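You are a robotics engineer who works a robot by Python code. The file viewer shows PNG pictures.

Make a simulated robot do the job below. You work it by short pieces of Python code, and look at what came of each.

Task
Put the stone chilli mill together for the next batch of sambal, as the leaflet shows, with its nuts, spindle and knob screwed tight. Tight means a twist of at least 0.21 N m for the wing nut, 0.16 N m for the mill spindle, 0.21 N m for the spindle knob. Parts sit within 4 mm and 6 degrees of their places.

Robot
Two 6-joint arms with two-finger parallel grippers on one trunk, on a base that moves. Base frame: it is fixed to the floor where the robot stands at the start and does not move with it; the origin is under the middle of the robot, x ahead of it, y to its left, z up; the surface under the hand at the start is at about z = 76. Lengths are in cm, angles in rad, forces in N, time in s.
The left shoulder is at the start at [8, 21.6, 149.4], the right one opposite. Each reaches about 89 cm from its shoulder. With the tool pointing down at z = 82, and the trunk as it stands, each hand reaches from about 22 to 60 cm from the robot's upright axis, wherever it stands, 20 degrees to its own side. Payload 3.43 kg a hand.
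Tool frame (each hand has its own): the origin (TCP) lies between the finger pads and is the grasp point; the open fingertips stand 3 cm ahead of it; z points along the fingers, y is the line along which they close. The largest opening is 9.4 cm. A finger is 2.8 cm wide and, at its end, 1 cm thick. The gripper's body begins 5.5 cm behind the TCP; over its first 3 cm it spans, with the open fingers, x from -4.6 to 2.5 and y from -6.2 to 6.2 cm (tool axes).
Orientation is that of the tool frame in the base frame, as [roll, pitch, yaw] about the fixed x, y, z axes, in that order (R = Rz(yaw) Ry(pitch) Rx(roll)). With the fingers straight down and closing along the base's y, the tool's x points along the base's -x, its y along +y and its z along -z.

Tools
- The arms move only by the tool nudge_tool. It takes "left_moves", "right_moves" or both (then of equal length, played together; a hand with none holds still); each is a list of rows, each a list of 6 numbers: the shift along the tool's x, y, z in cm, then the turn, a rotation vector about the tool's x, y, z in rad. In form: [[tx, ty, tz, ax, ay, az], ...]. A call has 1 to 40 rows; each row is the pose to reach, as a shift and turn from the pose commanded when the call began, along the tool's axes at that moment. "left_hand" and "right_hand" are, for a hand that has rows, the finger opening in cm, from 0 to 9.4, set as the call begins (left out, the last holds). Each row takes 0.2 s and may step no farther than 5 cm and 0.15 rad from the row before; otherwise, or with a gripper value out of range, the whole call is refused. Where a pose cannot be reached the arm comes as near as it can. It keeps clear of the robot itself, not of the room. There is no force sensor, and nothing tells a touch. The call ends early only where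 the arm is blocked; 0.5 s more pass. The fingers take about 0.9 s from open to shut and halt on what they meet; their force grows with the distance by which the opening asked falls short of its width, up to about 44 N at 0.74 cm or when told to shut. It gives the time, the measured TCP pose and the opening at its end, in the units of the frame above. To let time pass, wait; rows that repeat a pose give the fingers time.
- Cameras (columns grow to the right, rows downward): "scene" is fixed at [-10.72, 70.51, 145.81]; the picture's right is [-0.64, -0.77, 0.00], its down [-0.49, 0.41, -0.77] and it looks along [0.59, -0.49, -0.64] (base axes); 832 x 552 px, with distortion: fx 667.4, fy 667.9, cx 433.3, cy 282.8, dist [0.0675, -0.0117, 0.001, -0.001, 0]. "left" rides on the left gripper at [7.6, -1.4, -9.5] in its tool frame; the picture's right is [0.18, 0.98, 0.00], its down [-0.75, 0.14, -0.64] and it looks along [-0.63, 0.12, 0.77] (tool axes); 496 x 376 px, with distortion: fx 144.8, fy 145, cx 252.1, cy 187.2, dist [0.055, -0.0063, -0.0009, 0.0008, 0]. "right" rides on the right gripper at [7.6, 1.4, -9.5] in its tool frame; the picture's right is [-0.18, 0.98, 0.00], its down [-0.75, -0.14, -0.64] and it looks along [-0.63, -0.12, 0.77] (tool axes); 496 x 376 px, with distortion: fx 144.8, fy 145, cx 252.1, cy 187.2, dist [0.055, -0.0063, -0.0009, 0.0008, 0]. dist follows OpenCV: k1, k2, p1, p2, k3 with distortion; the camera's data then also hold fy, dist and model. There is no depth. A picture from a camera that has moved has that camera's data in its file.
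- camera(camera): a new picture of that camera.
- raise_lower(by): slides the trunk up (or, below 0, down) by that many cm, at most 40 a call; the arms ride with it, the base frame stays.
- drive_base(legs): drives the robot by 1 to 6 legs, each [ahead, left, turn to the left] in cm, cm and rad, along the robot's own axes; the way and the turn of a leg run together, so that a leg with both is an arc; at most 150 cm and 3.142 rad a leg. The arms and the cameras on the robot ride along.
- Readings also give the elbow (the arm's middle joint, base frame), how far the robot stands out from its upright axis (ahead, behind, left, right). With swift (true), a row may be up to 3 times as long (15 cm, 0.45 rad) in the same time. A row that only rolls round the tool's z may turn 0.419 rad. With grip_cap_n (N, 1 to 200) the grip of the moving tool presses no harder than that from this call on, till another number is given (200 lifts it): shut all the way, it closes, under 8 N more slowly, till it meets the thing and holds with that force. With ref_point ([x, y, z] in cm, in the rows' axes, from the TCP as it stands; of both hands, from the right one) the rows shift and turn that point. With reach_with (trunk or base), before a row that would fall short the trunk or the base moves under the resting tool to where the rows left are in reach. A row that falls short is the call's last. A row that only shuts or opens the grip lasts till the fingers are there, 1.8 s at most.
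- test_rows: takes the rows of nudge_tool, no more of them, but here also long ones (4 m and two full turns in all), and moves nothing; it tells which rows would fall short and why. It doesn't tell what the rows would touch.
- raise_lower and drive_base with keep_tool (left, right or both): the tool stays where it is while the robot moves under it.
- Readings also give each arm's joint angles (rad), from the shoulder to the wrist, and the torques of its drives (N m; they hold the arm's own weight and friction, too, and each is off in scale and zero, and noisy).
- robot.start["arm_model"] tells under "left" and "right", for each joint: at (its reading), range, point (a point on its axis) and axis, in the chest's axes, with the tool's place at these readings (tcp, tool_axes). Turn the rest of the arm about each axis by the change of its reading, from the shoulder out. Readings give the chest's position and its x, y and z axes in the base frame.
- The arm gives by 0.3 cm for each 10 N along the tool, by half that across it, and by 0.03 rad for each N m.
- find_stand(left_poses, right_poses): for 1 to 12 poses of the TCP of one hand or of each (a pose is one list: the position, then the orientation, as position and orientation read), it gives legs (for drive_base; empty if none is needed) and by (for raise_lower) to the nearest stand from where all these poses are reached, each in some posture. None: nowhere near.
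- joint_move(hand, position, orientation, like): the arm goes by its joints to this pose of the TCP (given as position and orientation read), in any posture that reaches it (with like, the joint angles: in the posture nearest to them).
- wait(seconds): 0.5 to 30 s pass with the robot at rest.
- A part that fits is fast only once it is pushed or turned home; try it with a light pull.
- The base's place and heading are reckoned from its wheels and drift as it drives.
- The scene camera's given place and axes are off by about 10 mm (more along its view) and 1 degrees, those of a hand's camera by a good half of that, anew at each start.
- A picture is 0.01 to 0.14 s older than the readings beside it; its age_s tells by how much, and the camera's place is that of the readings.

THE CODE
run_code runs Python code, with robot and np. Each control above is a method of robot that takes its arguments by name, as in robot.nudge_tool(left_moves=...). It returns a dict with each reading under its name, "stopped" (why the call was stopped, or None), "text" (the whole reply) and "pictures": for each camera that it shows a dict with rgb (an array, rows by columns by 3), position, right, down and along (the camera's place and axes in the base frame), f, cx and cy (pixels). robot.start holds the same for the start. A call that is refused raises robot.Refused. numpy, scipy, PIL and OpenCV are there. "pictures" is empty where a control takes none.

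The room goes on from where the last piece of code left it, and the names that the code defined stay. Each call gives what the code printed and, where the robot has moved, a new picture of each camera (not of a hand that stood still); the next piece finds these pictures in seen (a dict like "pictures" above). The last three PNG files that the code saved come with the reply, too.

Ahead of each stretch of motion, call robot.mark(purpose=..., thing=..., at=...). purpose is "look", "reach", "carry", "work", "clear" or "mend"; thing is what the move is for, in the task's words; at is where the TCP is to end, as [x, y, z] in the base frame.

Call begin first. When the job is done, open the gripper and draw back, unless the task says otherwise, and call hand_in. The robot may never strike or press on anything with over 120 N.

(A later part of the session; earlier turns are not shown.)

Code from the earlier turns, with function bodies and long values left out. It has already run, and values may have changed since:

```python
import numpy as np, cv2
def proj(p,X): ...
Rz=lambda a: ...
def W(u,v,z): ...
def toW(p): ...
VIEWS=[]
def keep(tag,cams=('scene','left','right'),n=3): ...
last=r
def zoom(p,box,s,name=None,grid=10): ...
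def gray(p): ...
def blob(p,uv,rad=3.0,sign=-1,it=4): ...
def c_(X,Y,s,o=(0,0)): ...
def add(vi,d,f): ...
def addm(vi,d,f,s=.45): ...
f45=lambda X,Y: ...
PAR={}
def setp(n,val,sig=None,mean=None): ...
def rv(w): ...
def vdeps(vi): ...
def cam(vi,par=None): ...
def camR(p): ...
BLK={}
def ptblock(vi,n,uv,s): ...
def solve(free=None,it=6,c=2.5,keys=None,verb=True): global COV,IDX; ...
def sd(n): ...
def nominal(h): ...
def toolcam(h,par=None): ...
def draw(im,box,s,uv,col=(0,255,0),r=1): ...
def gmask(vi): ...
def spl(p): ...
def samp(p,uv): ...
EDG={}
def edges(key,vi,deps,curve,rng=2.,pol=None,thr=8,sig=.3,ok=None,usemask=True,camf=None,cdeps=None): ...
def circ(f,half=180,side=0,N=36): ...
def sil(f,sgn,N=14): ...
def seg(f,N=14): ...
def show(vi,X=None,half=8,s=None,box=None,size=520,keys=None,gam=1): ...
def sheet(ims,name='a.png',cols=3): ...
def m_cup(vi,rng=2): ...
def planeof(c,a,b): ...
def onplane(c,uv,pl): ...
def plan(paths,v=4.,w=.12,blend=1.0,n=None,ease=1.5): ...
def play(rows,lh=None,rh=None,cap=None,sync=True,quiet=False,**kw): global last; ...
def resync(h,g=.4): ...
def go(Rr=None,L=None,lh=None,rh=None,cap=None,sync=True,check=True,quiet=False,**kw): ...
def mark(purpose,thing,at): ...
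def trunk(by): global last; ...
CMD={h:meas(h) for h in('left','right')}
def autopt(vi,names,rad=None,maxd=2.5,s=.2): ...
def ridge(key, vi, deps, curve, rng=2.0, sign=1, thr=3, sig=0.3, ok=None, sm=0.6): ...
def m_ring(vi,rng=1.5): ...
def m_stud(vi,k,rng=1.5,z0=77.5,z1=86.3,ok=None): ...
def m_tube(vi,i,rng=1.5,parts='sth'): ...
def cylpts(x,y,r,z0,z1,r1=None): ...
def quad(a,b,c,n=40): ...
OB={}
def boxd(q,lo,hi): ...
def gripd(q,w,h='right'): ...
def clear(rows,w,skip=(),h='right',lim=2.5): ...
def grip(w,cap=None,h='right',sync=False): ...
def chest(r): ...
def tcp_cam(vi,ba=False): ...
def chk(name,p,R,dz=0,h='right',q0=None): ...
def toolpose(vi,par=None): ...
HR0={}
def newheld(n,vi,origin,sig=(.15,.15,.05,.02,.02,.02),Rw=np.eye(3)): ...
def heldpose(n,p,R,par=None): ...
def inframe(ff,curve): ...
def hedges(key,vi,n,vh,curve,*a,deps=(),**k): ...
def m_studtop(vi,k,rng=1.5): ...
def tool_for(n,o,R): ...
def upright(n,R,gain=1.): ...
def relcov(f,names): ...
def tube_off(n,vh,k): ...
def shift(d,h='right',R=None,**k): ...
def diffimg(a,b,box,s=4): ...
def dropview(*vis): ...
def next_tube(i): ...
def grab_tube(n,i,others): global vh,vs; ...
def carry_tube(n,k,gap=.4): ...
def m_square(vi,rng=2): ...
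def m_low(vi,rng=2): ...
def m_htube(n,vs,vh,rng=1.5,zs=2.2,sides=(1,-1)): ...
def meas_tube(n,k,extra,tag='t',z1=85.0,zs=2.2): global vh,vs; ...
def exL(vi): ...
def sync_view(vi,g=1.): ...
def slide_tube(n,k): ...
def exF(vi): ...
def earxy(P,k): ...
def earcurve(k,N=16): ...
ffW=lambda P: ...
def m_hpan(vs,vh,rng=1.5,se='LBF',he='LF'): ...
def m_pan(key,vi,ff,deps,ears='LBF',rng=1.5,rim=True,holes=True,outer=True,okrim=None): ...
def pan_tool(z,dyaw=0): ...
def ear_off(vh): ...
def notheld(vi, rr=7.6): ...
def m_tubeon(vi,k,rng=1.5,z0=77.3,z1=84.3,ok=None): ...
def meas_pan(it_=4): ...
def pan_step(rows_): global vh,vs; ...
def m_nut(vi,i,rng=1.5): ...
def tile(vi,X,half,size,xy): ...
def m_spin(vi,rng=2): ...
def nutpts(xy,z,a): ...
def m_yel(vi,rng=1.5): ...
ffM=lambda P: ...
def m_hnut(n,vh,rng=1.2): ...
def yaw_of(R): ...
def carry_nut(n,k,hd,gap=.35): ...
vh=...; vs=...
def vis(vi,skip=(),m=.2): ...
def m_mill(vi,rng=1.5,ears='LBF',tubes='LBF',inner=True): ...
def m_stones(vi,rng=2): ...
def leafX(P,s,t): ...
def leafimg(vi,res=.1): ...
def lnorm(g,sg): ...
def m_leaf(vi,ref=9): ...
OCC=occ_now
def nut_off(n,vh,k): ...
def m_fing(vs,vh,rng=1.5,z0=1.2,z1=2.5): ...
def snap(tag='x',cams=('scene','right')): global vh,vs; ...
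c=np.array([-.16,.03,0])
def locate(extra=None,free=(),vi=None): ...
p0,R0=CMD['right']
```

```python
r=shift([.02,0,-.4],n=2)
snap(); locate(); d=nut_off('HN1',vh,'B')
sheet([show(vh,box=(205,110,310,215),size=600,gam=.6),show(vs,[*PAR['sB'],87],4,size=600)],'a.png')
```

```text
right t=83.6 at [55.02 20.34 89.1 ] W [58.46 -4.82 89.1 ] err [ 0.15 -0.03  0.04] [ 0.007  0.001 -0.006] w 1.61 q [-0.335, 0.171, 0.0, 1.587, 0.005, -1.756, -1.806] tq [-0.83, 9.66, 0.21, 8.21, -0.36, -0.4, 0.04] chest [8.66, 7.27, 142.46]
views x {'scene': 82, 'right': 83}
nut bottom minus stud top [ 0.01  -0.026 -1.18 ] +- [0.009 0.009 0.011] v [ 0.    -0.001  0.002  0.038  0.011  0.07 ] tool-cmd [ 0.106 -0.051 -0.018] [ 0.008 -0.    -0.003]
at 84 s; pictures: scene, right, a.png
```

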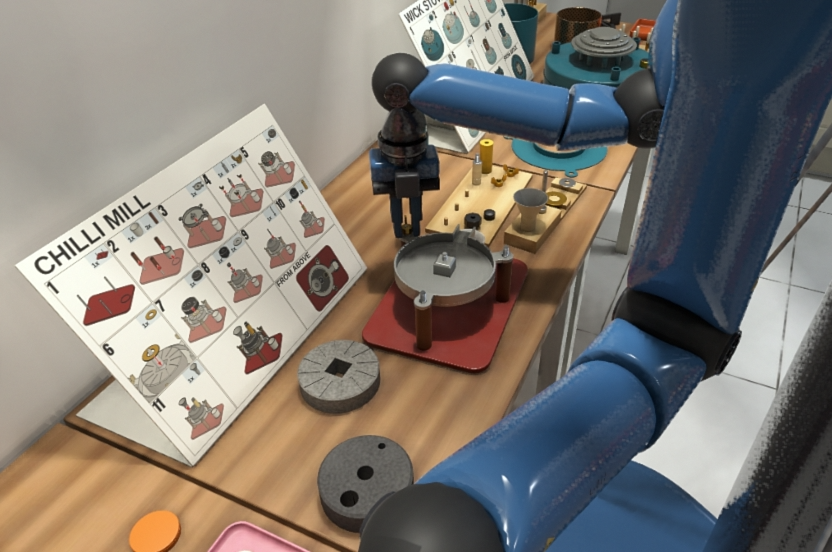

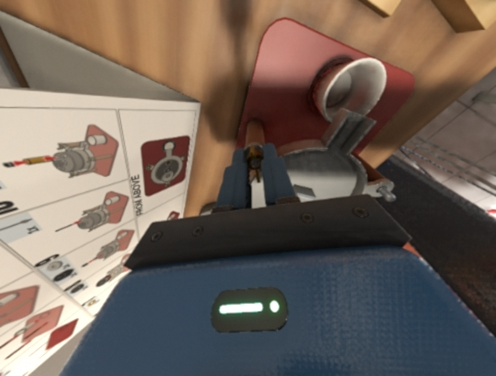

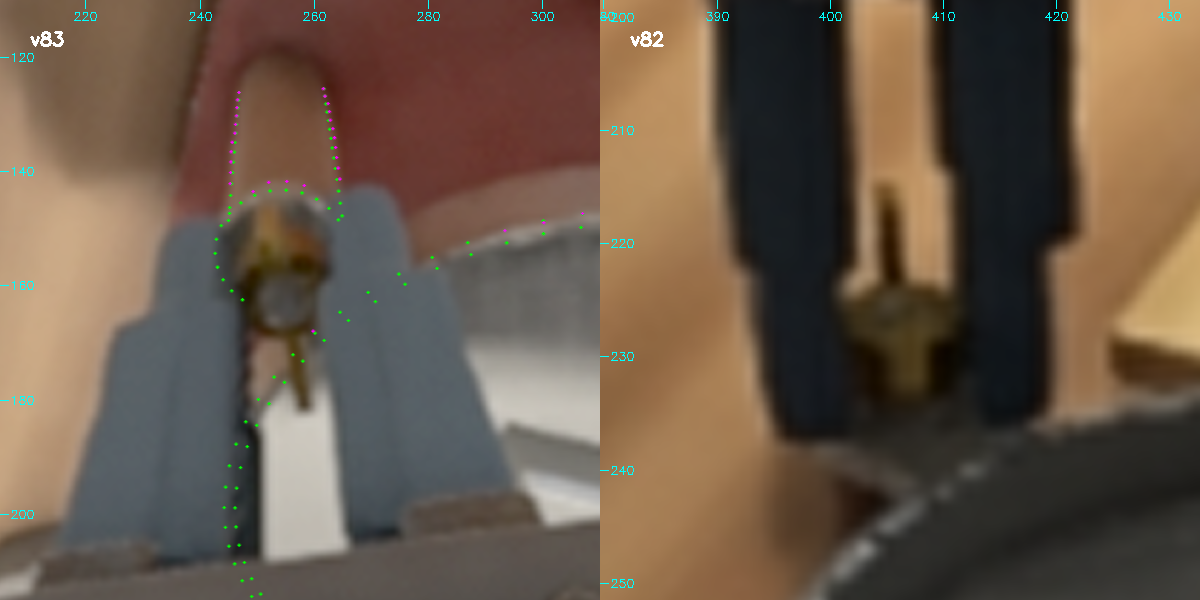

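```python
r=shift([0,0,-.35],n=2)
snap(); locate(); d=nut_off('HN1',vh,'B')
sheet([show(vh,box=(205,110,310,215),size=600,gam=.6),show(vs,[*PAR['sB'],87],4,size=600)],'a.png')
```

```text
right t=84.2 at [55.02 20.35 89.1 ] W [58.47 -4.81 89.1 ] err [ 0.15 -0.02  0.39] [ 0.007  0.001 -0.006] w 1.61 q [-0.333, 0.173, 0.0, 1.583, 0.005, -1.754, -1.808] tq [-1.55, 8.0, 0.27, 5.56, 0.05, 0.32, 0.06] chest [8.65, 7.38, 142.38]
views x {'scene': 84, 'right': 85}
nut bottom minus stud top [-0.013 -0.013 -1.225] +- [0.009 0.009 0.011] v [ 0.    -0.001  0.002  0.024  0.026  0.016] tool-cmd [ 0.082 -0.039  0.287] [ 0.008 -0.    -0.003]
at 84 s; pictures: scene, a.png
```

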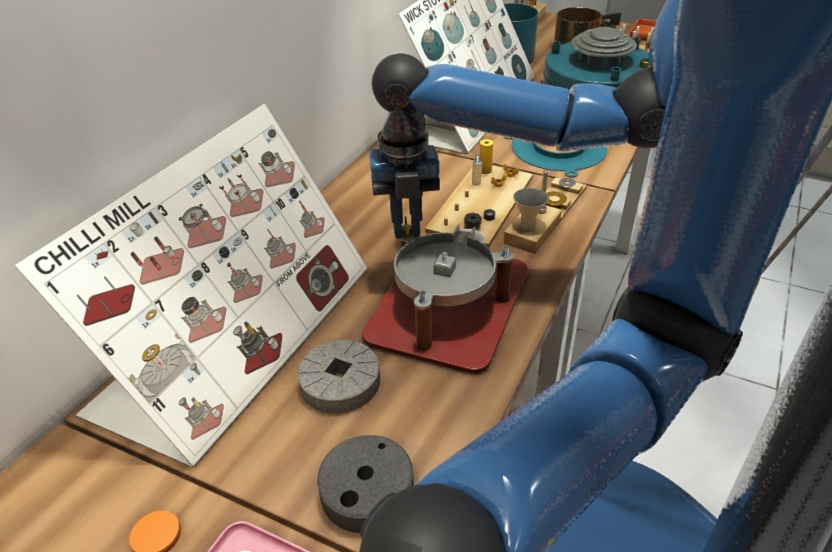

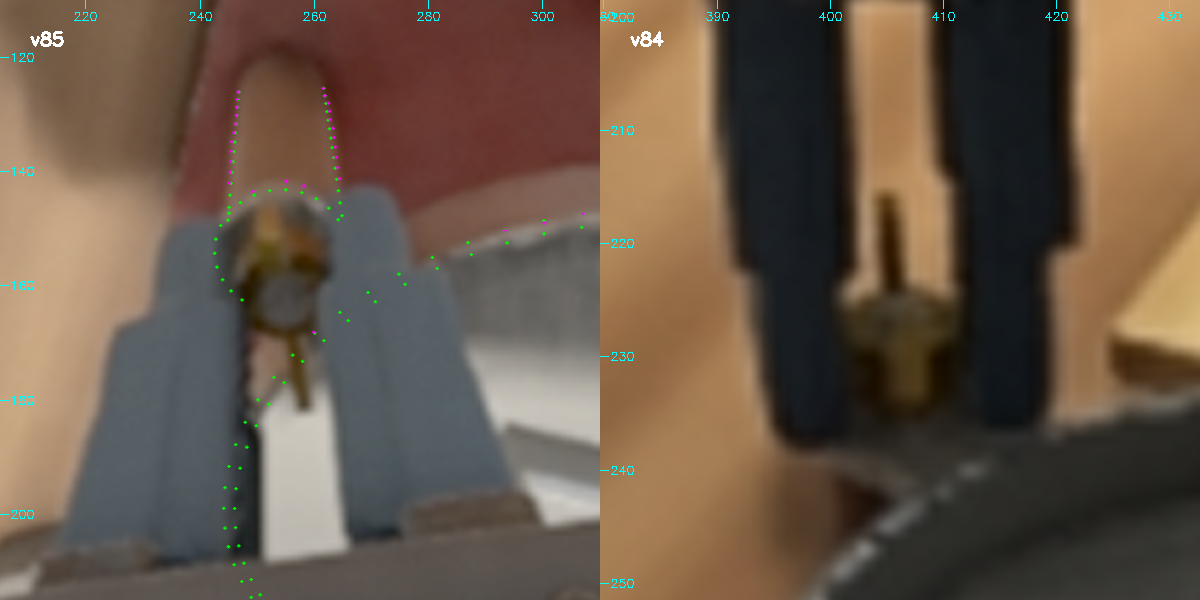

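```python
def turn(ang,dz=0,ref=(0,0,0),step=.4,rh=None,cap=None,h='right',hold=0):
    """ang>0: clockwise seen from above; ref: axis point in tool frame; dz: down"""
    p0,R0=CMD[h]; N=int(np.ceil(abs(ang)/step-1e-6)); ref=np.array(ref,float); rows=[]
    fr=np.arange(1,N+1)/N
    if abs(ang)>1.2:
        N+=1; wts=np.ones(N); wts[0]=wts[-1]=.5; fr=np.cumsum(wts)/wts.sum()
    for f in fr:
        R=R0@rv(np.array([0,0,ang*f])); rows.append((p0+R0@ref-R@ref+R0[:,2]*dz*f,R))
    return play({h:rows+[rows[-1]]*hold},rh=rh,cap=cap,sync=False)
def nutref(n): return (HR0[n]@PAR[n][:3])*[1,1,0]
try:
    r=turn(2.4,0,nutref('HN1'))
    snap(); locate(); d=nut_off('HN1',vh,'B')
    sheet([show(vh,box=(205,110,310,215),size=600,gam=.6),show(vs,[*PAR['sB'],87],4,size=600)],'a.png')
except robot.Refused as e: print('refused',e)
```

```text
right t=86.1 at [55.12 20.33 89.05] W [58.55 -4.87 89.05] err [ 0.05 -0.01  0.34] [-0.003 -0.005 -0.002] w 1.61 q [-0.333, 0.178, 0.0, 1.576, -0.002, -1.752, 0.586] tq [-1.08, 7.32, 0.18, 6.25, 0.02, -0.35, 0.07] chest [8.7, 7.38, 142.37]
views x {'scene': 86, 'right': 87}
nut bottom minus stud top [-0.021  0.003 -1.245] +- [0.011 0.011 0.019] v [ 0.001  0.001  0.003 -0.058  0.007  0.081] tool-cmd [0.066 0.007 0.268] [-0.001 -0.003  0.004]
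at 86 s; pictures: scene, right, a.png
```

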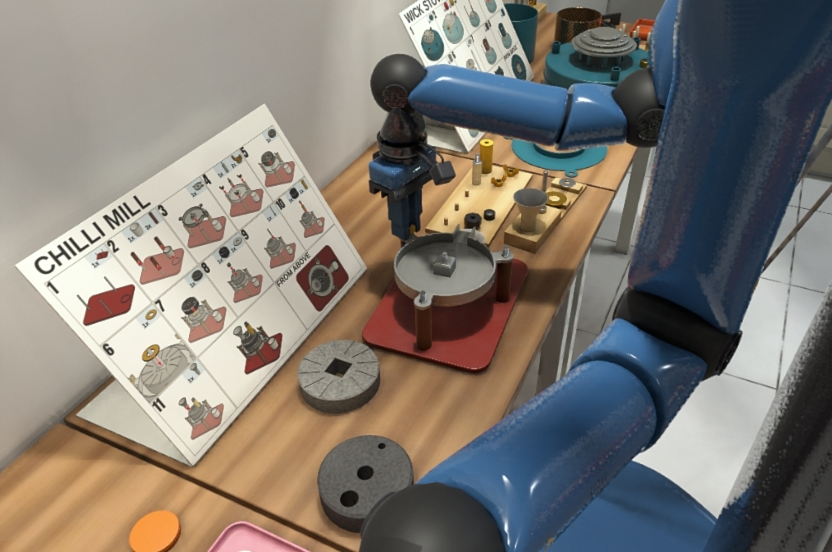

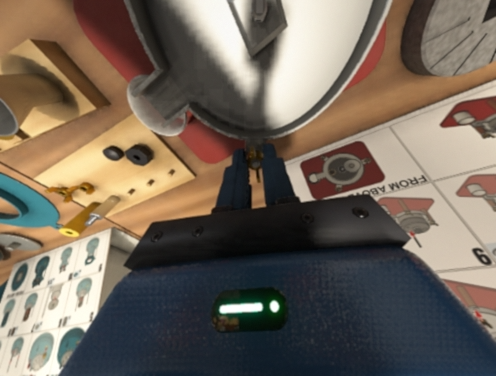

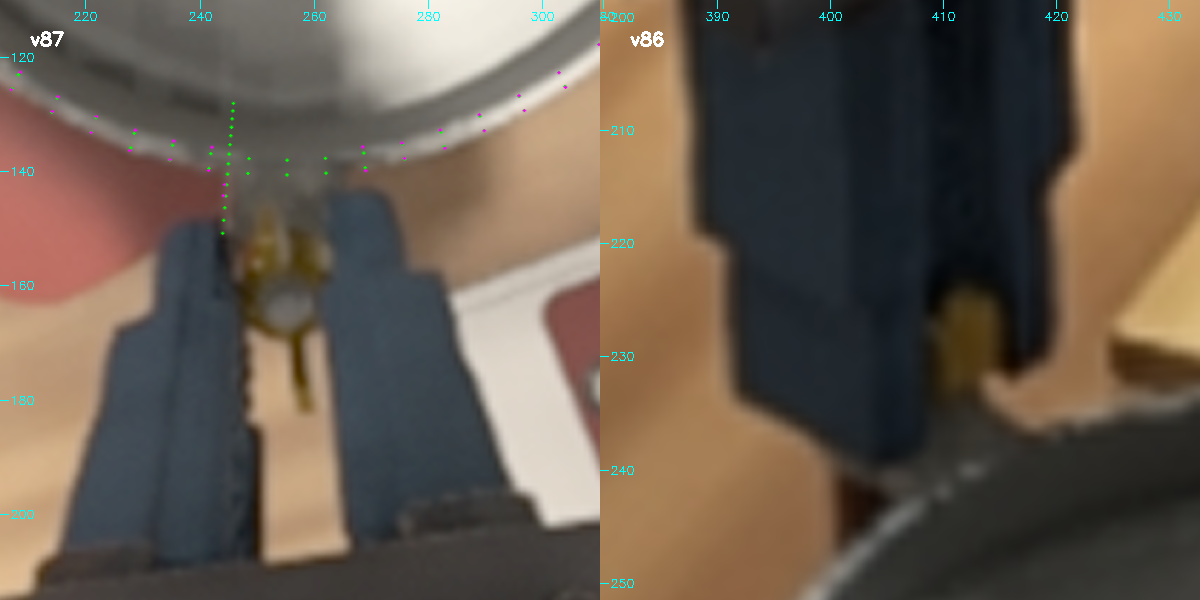

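```python
r=turn(2.35,0,nutref('HN1'))
snap(); locate(); d=nut_off('HN1',vh,'B')
sheet([show(vh,box=(205,110,310,215),size=600,gam=.6),show(vs,[*PAR['sB'],87],4,size=600)],'a.png')
```

```text
right t=87.8 at [54.98 20.1  88.91] W [58.32 -5.02 88.91] err [ 0.08 -0.12  0.2 ] [ 0.007 -0.002 -0.004] w 1.61 q [-0.332, 0.169, 0.0, 1.587, 0.003, -1.749, 2.937] tq [-0.34, 7.77, 0.24, 6.81, -0.03, 0.24, 0.03] chest [8.67, 7.36, 142.37]
views x {'scene': 88, 'right': 89}
nut bottom minus stud top [ 0.005 -0.206 -1.385] +- [0.018 0.013 0.022] v [-0.001 -0.001  0.     0.078 -0.073 -0.011] tool-cmd [ 0.104 -0.224  0.127] [ 0.005  0.001 -0.001]
at 88 s; pictures: scene, right, a.png
```

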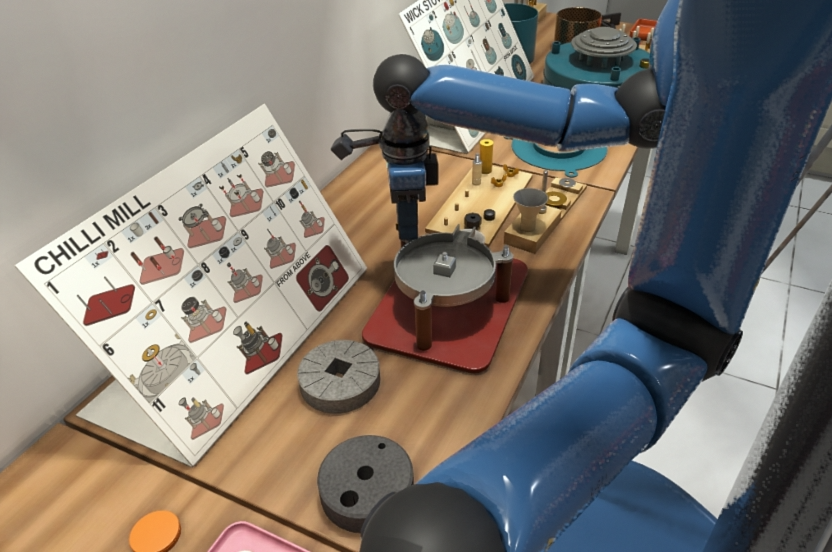

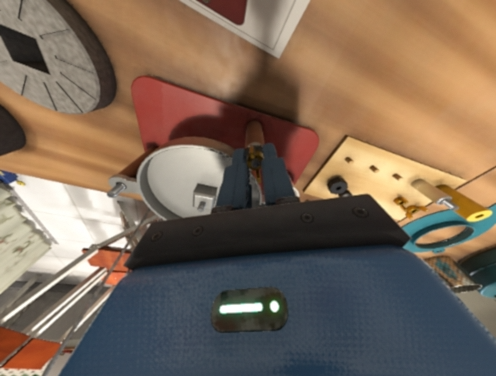

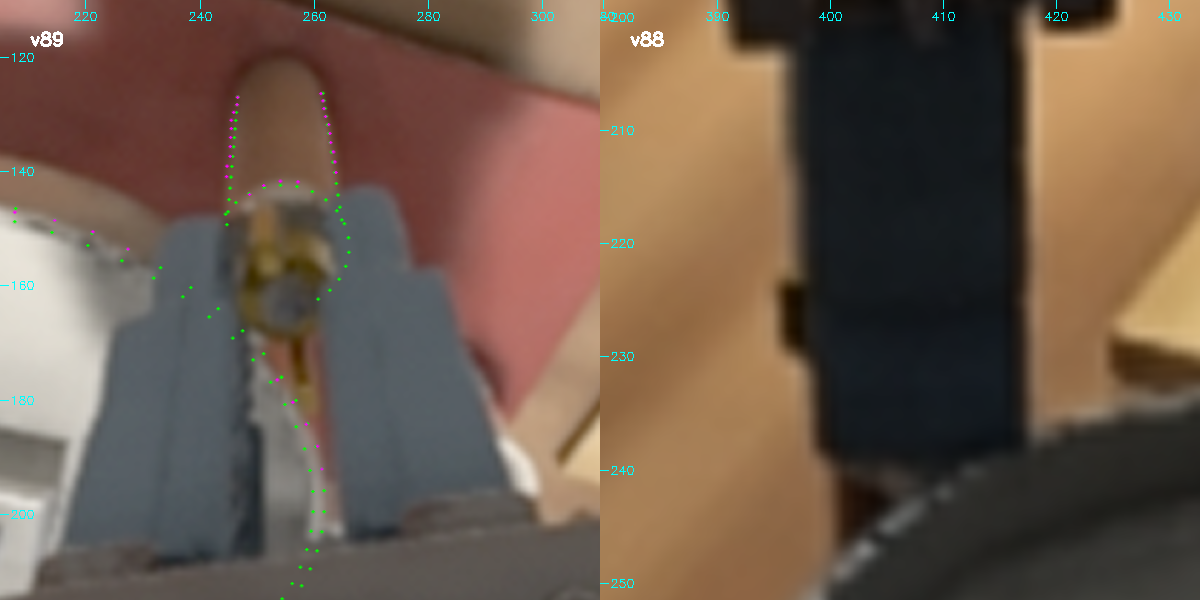

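```python
def ex_tray(vi,rg):
    if 'yel' in OCC: m_yel(vi,rg)
    if 'spin' in OCC: m_spin(vi,rg)
    if 'low' in OCC: m_square(vi,rg)
locate(ex_tray,vi=89); locate(ex_tray,vi=87)
dropview(77,79,81,83)
solve(it=4)
for n in('c_right','c_scene','sB','panM','HN1'): print(n,PAR[n],sd(n))
for v_ in(85,87,89): nut_off('HN1',v_,'B')
sheet([show(89,box=(0,0,496,260),size=1500)],'a.png')
sheet([zoom(dict(rgb=(255*(VIEWS[v_]['rgb']/255.)**.6).astype(np.uint8)),(240,138,270,188),16,grid=5) for v_ in(73,85,87,89)],'b.png',4)
```

```text
rms 0.46 N 8027
c_right [-0.002 -0.001  0.007 -0.314  0.543  0.378] [0.    0.001 0.001 0.014 0.021 0.026]
c_scene [-0.003  0.002  0.014  0.736  0.541  0.369] [0.    0.001 0.001 0.069 0.054 0.083]
sB [55.057 20.3  ] [0.017 0.018]
panM [46.151 20.367 85.278  0.521] [0.019 0.018 0.032 0.001]
HN1 [-0.012 -0.115 -3.24   0.    -0.007 -0.   ] [0.026 0.03  0.029 0.018 0.018 0.02 ]
nut bottom minus stud top [-0.035 -0.003 -1.2  ] +- [0.03  0.031 0.043] v [-0.    -0.     0.001 -0.007  0.025  0.034] tool-cmd [0.016 0.113 0.306] [ 0.006  0.006 -1.537]
nut bottom minus stud top [-0.024 -0.001 -1.271] +- [0.031 0.028 0.042] v [ 0.001  0.     0.003 -0.07   0.005  0.042] tool-cmd [0.229 0.116 0.235] [-0.005 -0.     2.353]
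nut bottom minus stud top [-0.005 -0.145 -1.319] +- [0.033 0.032 0.042] v [ 0.001 -0.     0.002  0.062 -0.046  0.056] tool-cmd [ 0.094 -0.187  0.186] [0.008 0.001 0.001]
at 88 s; pictures: a.png, b.png
```

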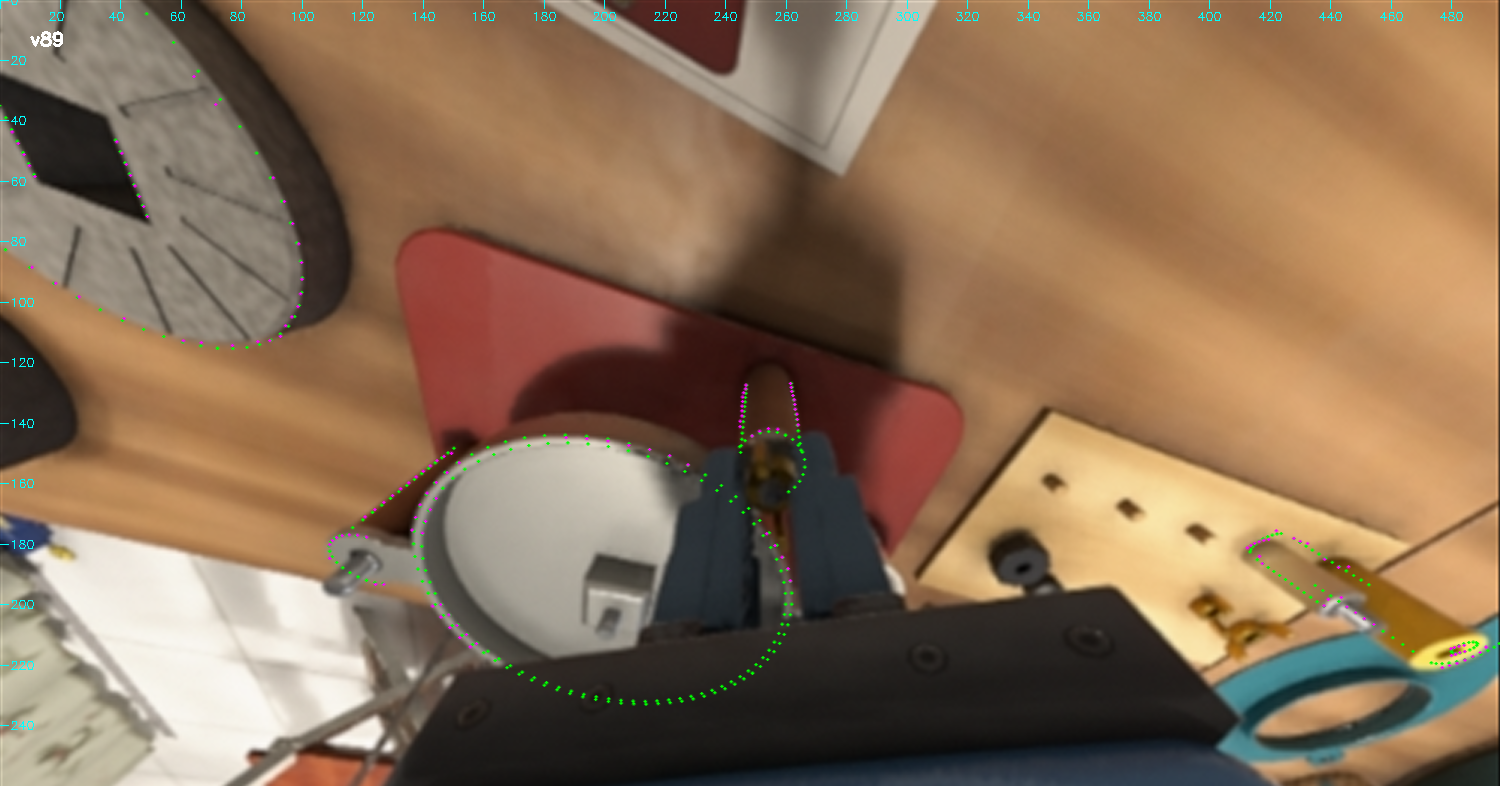

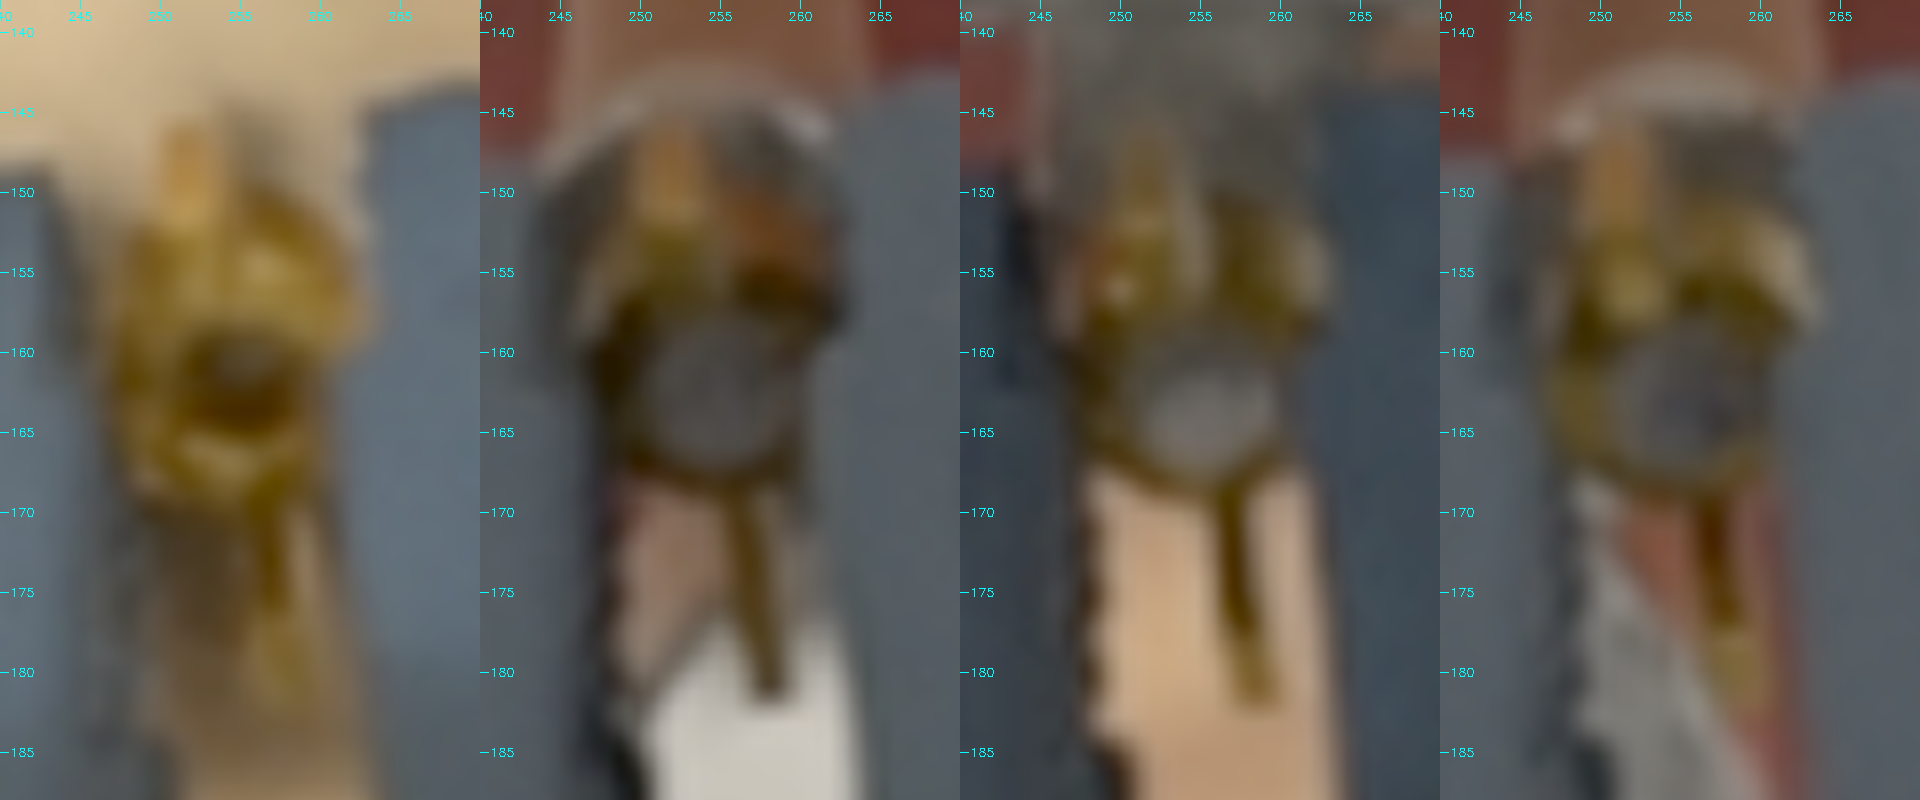

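```python
def q7(h='right'): return last[h+'_joint angles'][6]
def windback(xy,z,to=-2.95,w=4.6):
    grip(w)
    p0,R0=CMD['right']; ang=to-q7(); N=int(np.ceil(abs(ang)/.41))+1; wts=np.ones(N); wts[0]=wts[-1]=.5; fr=np.cumsum(wts)/wts.sum()
    p1=np.r_[xy,z]
    return play({'right':[(p0+(p1-p0)*f,R0@rv(np.array([0,0,ang*f]))) for f in fr]},sync=False)
CMD['right']=(CMD['right'][0]+[.09,-.02,0],rv(np.array([.004,0,0]))@CMD['right'][1])
r=windback(PAR['sB'],89.1)
snap(); locate(ex_tray); print(toolpose(vh)[0]-CMD['right'][0],toolpose(vh)[0]-[*PAR['sB'],0])
sheet([show(vh,box=(205,110,310,215),size=600,gam=.6),show(vs,[*PAR['sB'],87],4,size=600)],'a.png')
```

```text
right t=88.5 at [55.02 20.13 88.81] W [58.37 -5.01 88.81] err [ 0.03 -0.07  0.1 ] [ 0.003 -0.003 -0.004] w 4.6 q [-0.332, 0.168, 0.0, 1.583, 0.003, -1.745, 2.937] tq [-0.55, 8.83, 0.22, 8.53, 0.07, -0.26, -0.07] chest [8.62, 7.36, 142.35]
right t=92.1 at [55.06 20.17 89.03] W [58.43 -4.99 89.03] err [ 0.   -0.13 -0.07] [-0.005 -0.001 -0.002] w 4.6 q [-0.335, 0.176, 0.0, 1.583, -0.003, -1.759, -2.95] tq [-0.71, 8.73, 0.24, 8.24, 0.05, -0.1, 0.05] chest [8.61, 7.35, 142.35]
views x {'scene': 90, 'right': 91}
[0.12  0.026 0.018] [ 0.12   0.026 89.118]
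at 92 s; pictures: scene, right, a.png
```

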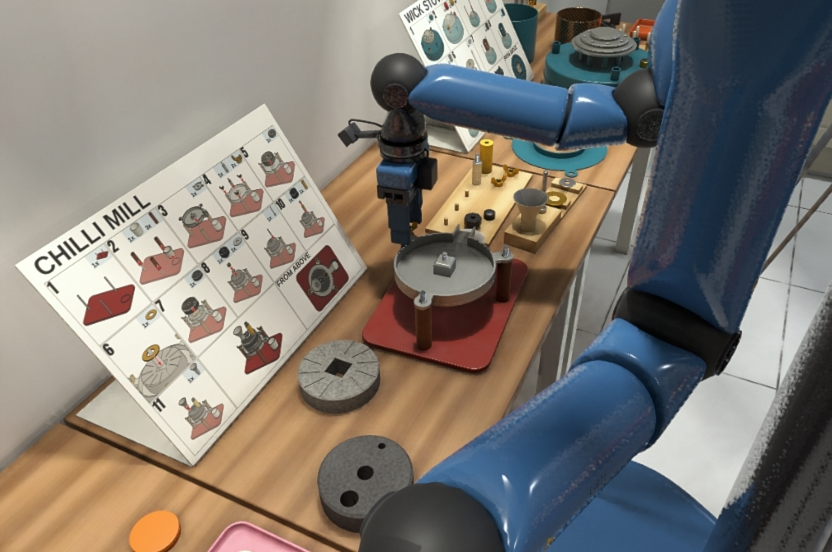

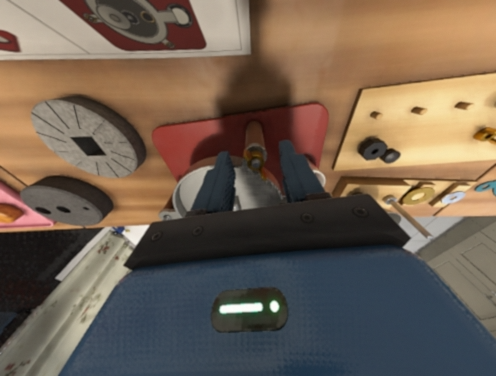

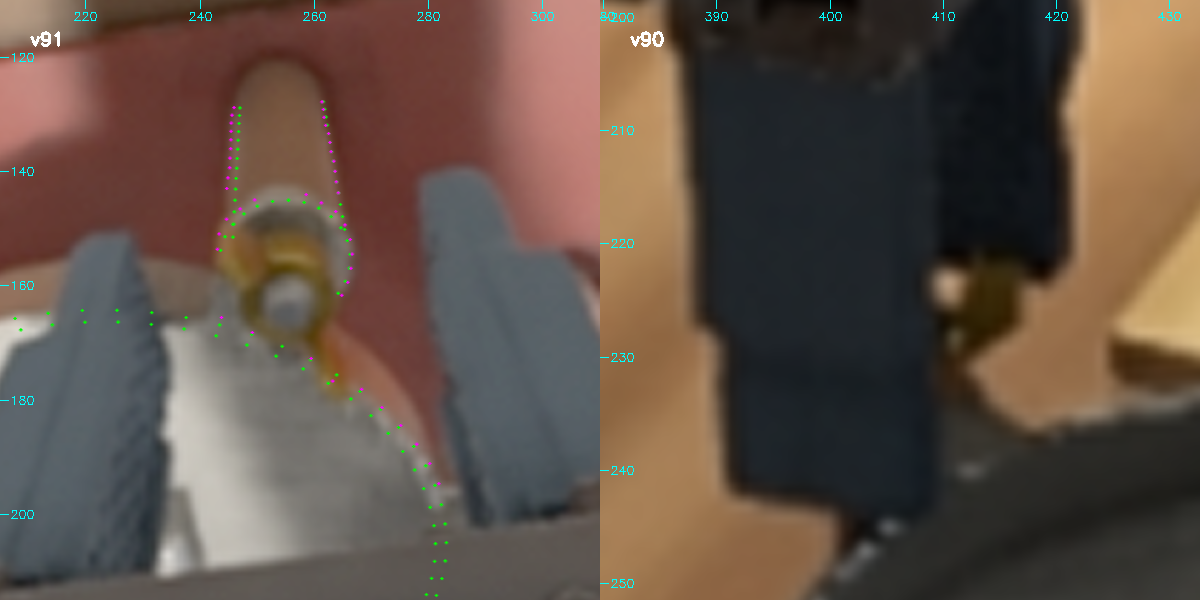

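```python
print(PAR['v91'])
sheet([show(91,box=(0,0,496,260),size=1700)],'a.png')
```

```text
[-0.    -0.001 -0.004  0.214  0.052  0.005]
at 92 s; pictures: a.png
```

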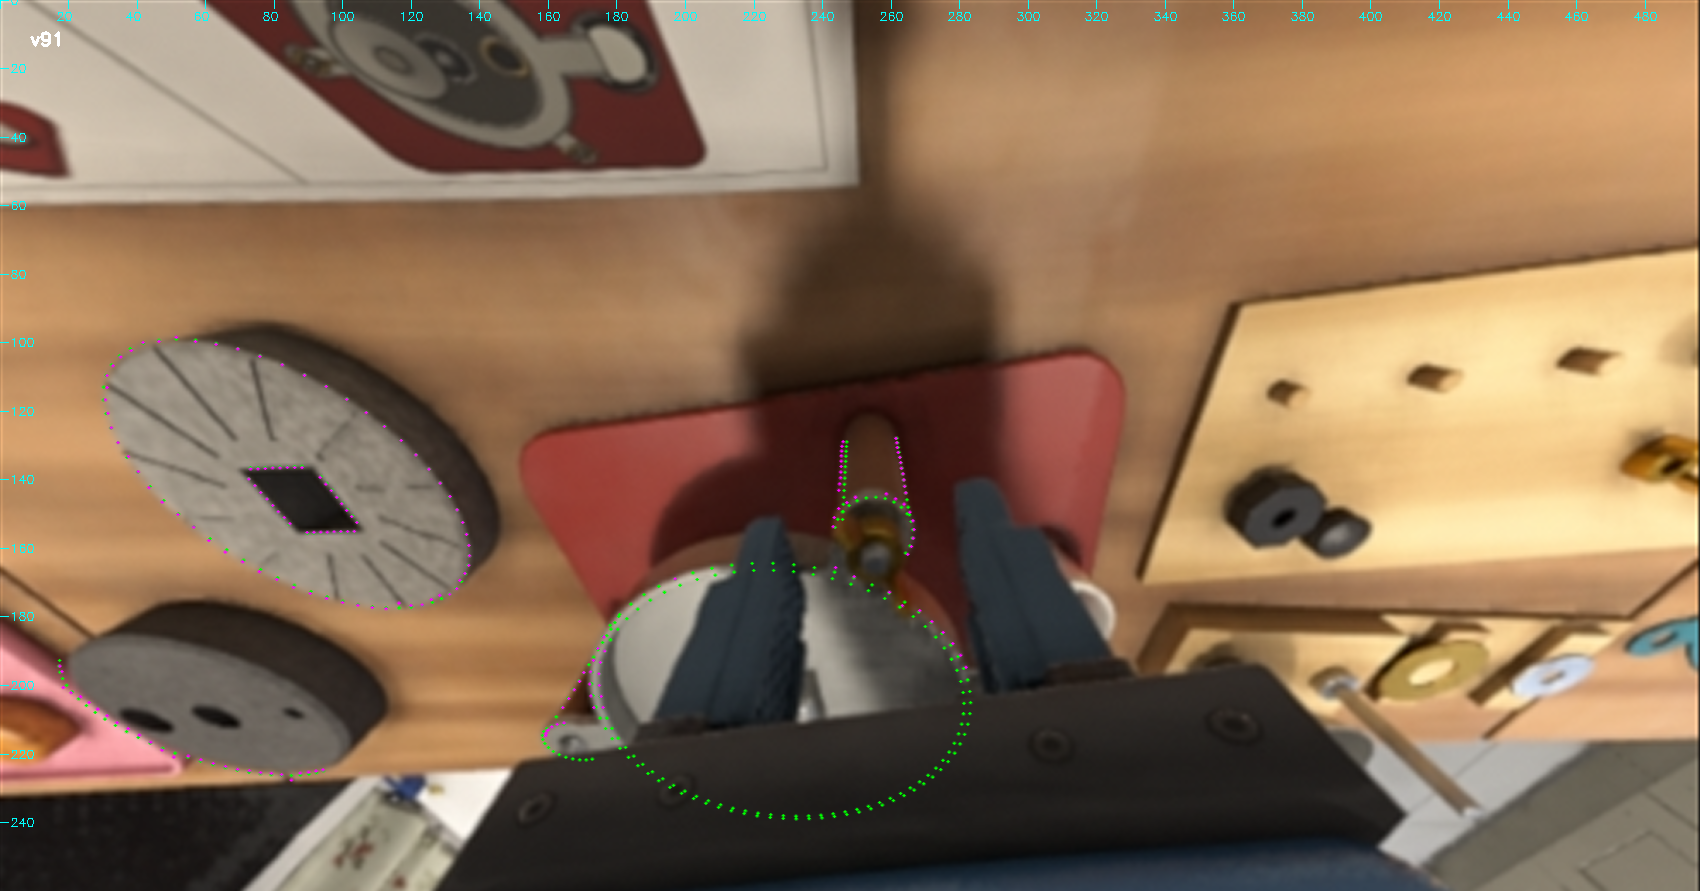

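```python
a_=PAR['PcNR']-PAR['PcNL']; b_=PAR['PcFR']-PAR['PcNR']
setp('tray',[*PAR['PcNR'][:2],76.75,np.arctan2(b_[1],b_[0]),np.linalg.norm(a_[:2]),np.linalg.norm(b_[:2])],[1,1,.1,.1,1,1])
def traypt(P,s,t):
    x,y,z,a,L1,L2=P['tray']; return np.array([x+s*L2*np.cos(a)-t*L1*np.sin(a),y+s*L2*np.sin(a)+t*L1*np.cos(a),z])
def m_tray(vi,rng=1.5):
    for i,(a,b) in enumerate([((0.03,0),(.97,0)),((0,.05),(0,.95)),((.03,1),(.97,1)),((1,.05),(1,.95))]):
        edges('tray%d'%i,vi,['tray'],seg(lambda P,a=a,b=b:(traypt(P,*a),traypt(P,*b),traypt(P,.5,.5)),24),rng,pol=(-1,-1,-.7),thr=7,ok=vis(vi))
setp('knob',[*PAR['Pknob'],.4])
def m_knobhole(vi,rng=1.5): edges('knob_h',vi,['knob'],circ(lambda P:P['knob'],N=16),rng,pol=(1,1,1),thr=4,ok=vis(vi))
old=[v_ for v_ in(2,5,8,21,23,33,45,70,71,73,87,89,91)]
sv=OCC
for it in range(3):
    for v_ in old:
        OCC=sv if v_>=70 else {k:sv[k] for k in('yel','spin','funnel')}|{'t'+i:(*PAR['T'+i],1.06,76.7,84.5) for i in'123'}
        m_tray(v_,2 if it==0 else 1.3)
        if v_ in(21,23,33,45,70,87,89,91): m_knobhole(v_)
    solve(['tray','knob'],verb=False)
OCC=sv
def ex_tray(vi,rg):
    if 'yel' in OCC: m_yel(vi,rg)
    if 'spin' in OCC: m_spin(vi,rg)
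    if 'low' in OCC: m_square(vi,rg)
    if 'knob' in OB: m_knobhole(vi,rg)
    m_tray(vi,rg)
_mm=m_mill
def m_mill(vi,rng=1.5,ears='LBF',**k):
    _mm(vi,rng,ears='',**k); cp=cam(vi)['position']
    for e in ears:
        v_=vis(vi,['ear'+e,'tube'+e,'pan']); s_=PAR['s'+e].copy()
        edges('pmo'+e,vi,['panM','pang'],inframe(ffM,earcurve(e)),rng,thr=6,ok=lambda X,uv:v_(X,uv)&(((X[:,:2]-s_)*(X-cp)[:,:2]).sum(1)>0))
for v_ in(75,85,87,89,91): m_mill(v_,1.3)
solve(it=4)
for n in('c_right','tray','knob','v91','v89','panM'): print(n,PAR[n],sd(n))
for v_ in(85,87,89): nut_off('HN1',v_,'B')
print(toolpose(91)[0]-[*PAR['sB'],0])
grip(0,cap=20)
snap(); locate(ex_tray); za=toolpose(vh)[0]; vA=vh
r=turn(2.95-q7(),.14)
snap(); locate(ex_tray); print(za-[*PAR['sB'],0],toolpose(vh)[0]-[*PAR['sB'],0],CMD['right'][0])
def nutzoom(vis_,name='b.png'): sheet([zoom(dict(rgb=(255*(VIEWS[v_]['rgb']/255.)**.6).astype(np.uint8)),(238,138,272,188),12,grid=5) for v_ in vis_],name,4)
nutzoom([89,91,vA,vh])
```

```text
rms 0.46 N 8979
c_right [-0.002 -0.001  0.007 -0.306  0.55   0.355] [0.    0.001 0.001 0.013 0.021 0.025]
tray [53.365  4.217 76.606 -1.118 11.93  24.936] [0.018 0.019 0.031 0.001 0.012 0.023]
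knob [58.873  2.81  78.636  0.438] [0.02  0.02  0.033 0.004]
v91 [-0.    -0.002 -0.005  0.147  0.04   0.029] [0.001 0.001 0.001 0.031 0.028 0.019]
v89 [ 0.001  0.001  0.003  0.053 -0.054  0.062] [0.001 0.001 0.001 0.032 0.029 0.018]
panM [46.131 20.363 85.312  0.518] [0.018 0.017 0.03  0.002]
nut bottom minus stud top [-0.029 -0.013 -1.235] +- [0.029 0.03  0.042] v [ 0.    -0.     0.001 -0.019  0.017  0.026] tool-cmd [-0.152  0.026 -0.091] [ 0.004  0.007 -1.14 ]
nut bottom minus stud top [ 0.004 -0.016 -1.294] +- [0.03  0.028 0.041] v [ 0.001  0.     0.003 -0.064 -0.024  0.052] tool-cmd [ 0.081  0.015 -0.15 ] [-0.006 -0.005  2.75 ]
nut bottom minus stud top [ 0.009 -0.165 -1.341] +- [0.031 0.031 0.041] v [ 0.001  0.001  0.003  0.053 -0.054  0.062] tool-cmd [-0.071 -0.283 -0.198] [ 0.004 -0.     0.398]
[ 0.084  0.013 89.135]
right t=94.5 at [55.07 20.2  89.03] W [58.45 -4.97 89.03] err [ 0.01 -0.1  -0.07] [ 0.    -0.006  0.   ] w 1.49 q [-0.335, 0.173, 0.0, 1.587, -0.002, -1.752, -2.948] tq [-0.93, 9.16, 0.18, 7.42, -0.03, -0.34, 0.02] chest [8.59, 7.33, 142.35]
views x {'scene': 92, 'right': 93}
right t=98.1 at [55.01 20.23 89.01] W [58.41 -4.91 89.01] err [-0.05 -0.07  0.05] [-0.002 -0.004 -0.01 ] w 1.49 q [-0.335, 0.173, 0.0, 1.585, 0.0, -1.752, 2.957] tq [-0.13, 8.96, 0.15, 7.94, -0.13, -0.99, 0.01] chest [8.66, 7.38, 142.35]
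views x {'scene': 94, 'right': 95}
[ 0.066 -0.005 89.086] [-0.052 -0.192 88.983] [55.057 20.301 88.96 ]
at 98 s; pictures: scene, right, b.png
```

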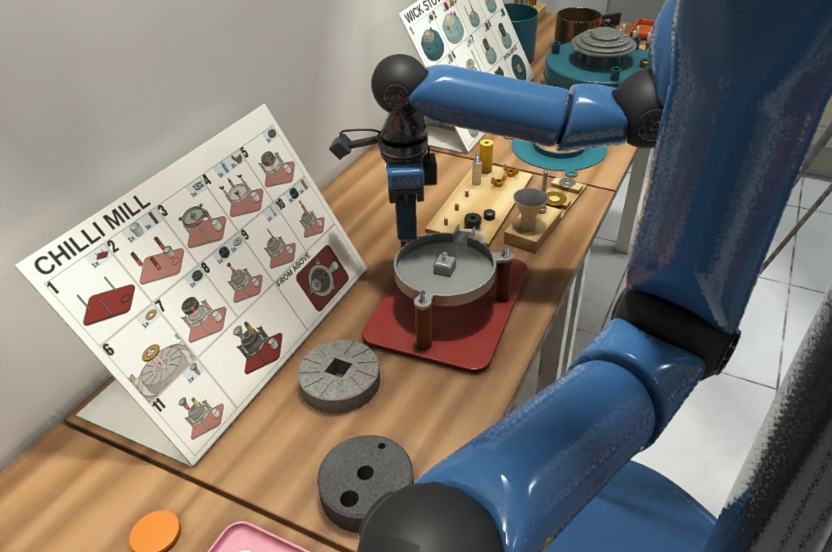

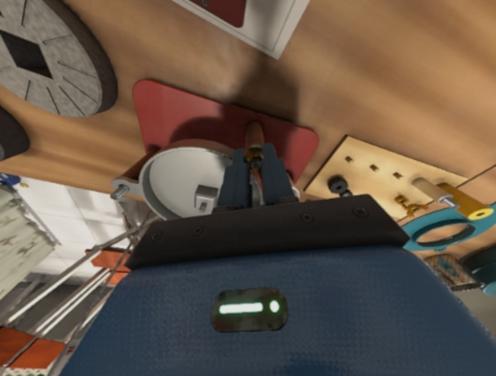

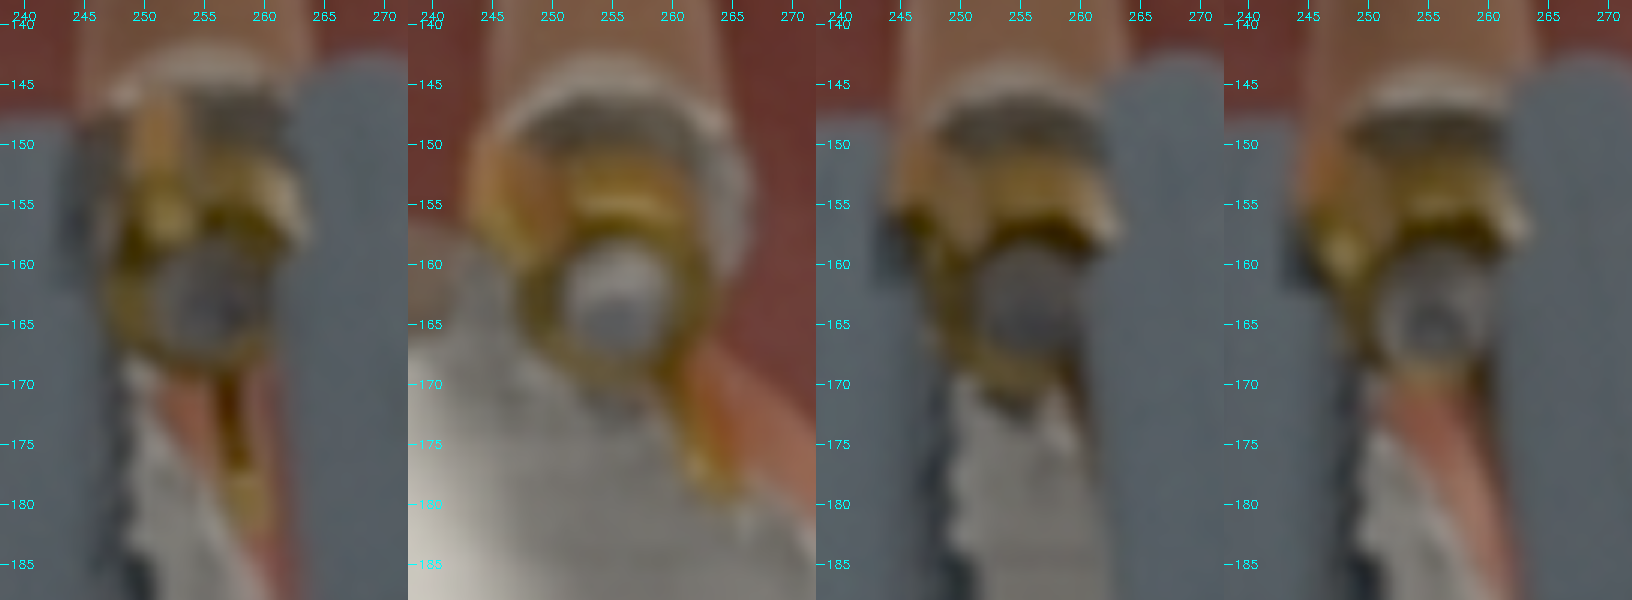

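```python
r=windback(PAR['sB']+[-.0,.03],88.95)
grip(0,cap=11)
snap(); vA=vh; locate(ex_tray); print(toolpose(vh)[0]-[*PAR['sB'],0])
r=turn(2.95,.06)
snap(); locate(ex_tray); print(toolpose(vh)[0]-[*PAR['sB'],0]); nutzoom([95,vA,vh])
```

```text
right t=98.8 at [54.92 20.21 89.12] W [58.32 -4.89 89.12] err [-0.14 -0.09  0.16] [-0.004 -0.003  0.   ] w 4.61 q [-0.335, 0.171, 0.0, 1.588, 0.0, -1.756, 2.948] tq [-0.73, 9.2, 0.25, 7.95, 0.03, -0.19, -0.07] chest [8.58, 7.31, 142.36]
right t=102.5 at [54.87 20.25 89.14] W [58.29 -4.84 89.14] err [-0.16 -0.09  0.19] [-0.008 -0.002 -0.003] w 4.61 q [-0.337, 0.173, 0.0, 1.588, -0.003, -1.759, -2.944] tq [-0.76, 9.03, 0.3, 7.63, 0.06, -0.14, 0.04] chest [8.61, 7.35, 142.35]
right t=105.6 at [54.89 20.23 89.07] W [58.3  -4.86 89.07] err [-0.14 -0.11  0.12] [-0.    -0.005 -0.003] w 1.56 q [-0.335, 0.168, 0.0, 1.593, -0.002, -1.752, -2.946] tq [-0.53, 9.45, 0.23, 10.21, -0.19, -1.12, 0.02] chest [8.65, 7.39, 142.34]
views x {'scene': 96, 'right': 97}
[-0.049 -0.093 89.012]
right t=108.0 at [55.04 20.28 89.1 ] W [58.45 -4.88 89.1 ] err [ 0.01 -0.06  0.21] [-0.001 -0.007 -0.011] w 1.56 q [-0.339, 0.171, 0.0, 1.588, -0.005, -1.751, 0.012] tq [-2.07, 9.31, 0.27, 10.15, 0.5, -0.75, 0.07] chest [8.67, 7.48, 142.26]
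views x {'scene': 98, 'right': 99}
[ 0.001  0.028 88.974]
at 108 s; pictures: scene, right, b.png
```

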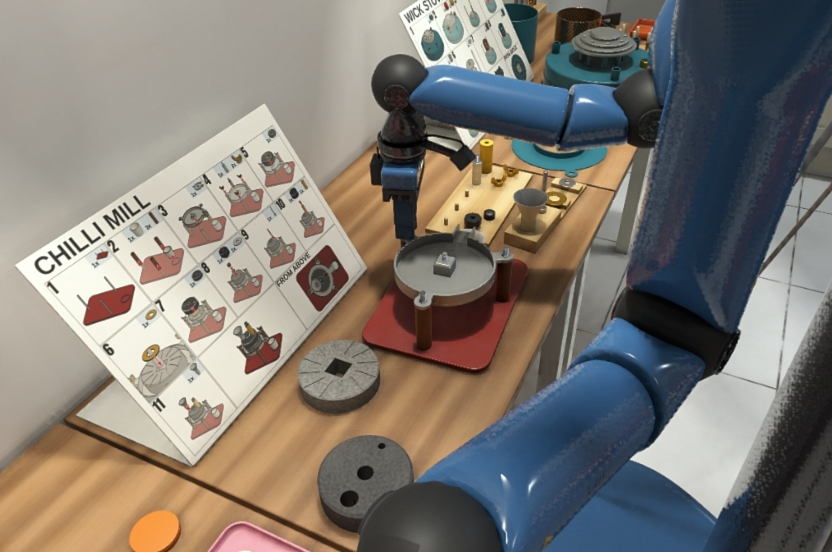

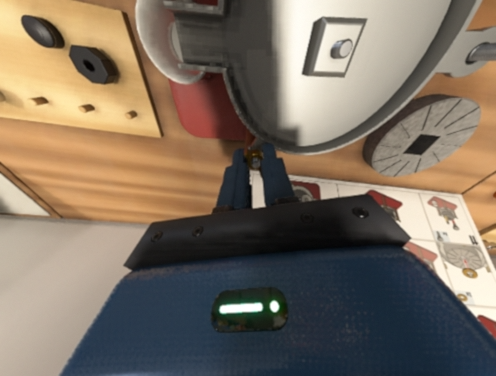

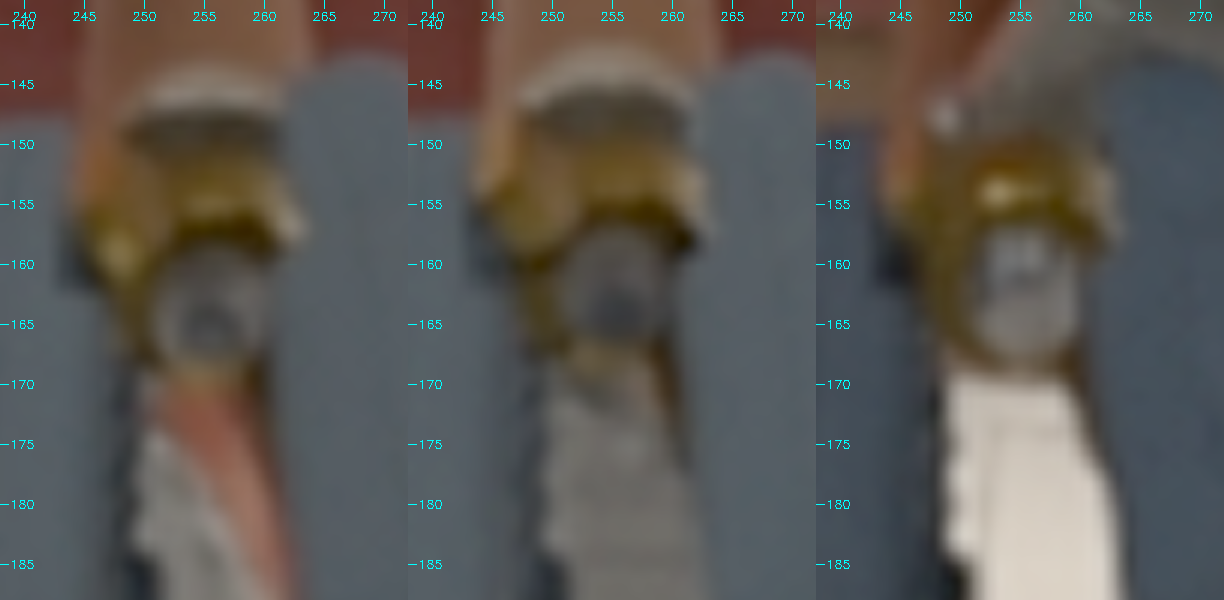

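```python
r=turn(1.5,.03)
if abs(r['right_joint torques'][6])<.17: r=turn(2.95-q7(),.03)
snap(); locate(ex_tray); print(toolpose(vh)[0]-[*PAR['sB'],0]); nutzoom([95,vA,99,vh])
sheet([show(v_,[*PAR['sB'],87],4,size=600) for v_ in(94,vs)],'a.png')
```

```text
right t=109.3 at [55.04 20.19 89.06] W [58.42 -4.96 89.06] err [ 0.01 -0.15  0.2 ] [-0.005  0.002 -0.006] w 1.57 q [-0.332, 0.176, 0.0, 1.58, 0.002, -1.758, 1.503] tq [-2.39, 9.99, 0.3, 8.54, 0.76, -0.3, 0.02] chest [8.67, 7.35, 142.31]
right t=110.6 at [54.99 20.23 88.97] W [58.39 -4.91 88.97] err [-0.04 -0.11  0.14] [-0.002  0.003 -0.003] w 1.57 q [-0.332, 0.173, 0.0, 1.583, 0.003, -1.756, 2.95] tq [-0.88, 10.13, 0.1, 8.77, 0.21, -0.09, 0.03] chest [8.66, 7.37, 142.31]
views x {'scene': 100, 'right': 101}
[ 0.04  -0.081 88.94 ]
at 111 s; pictures: scene, right, b.png, a.png
```

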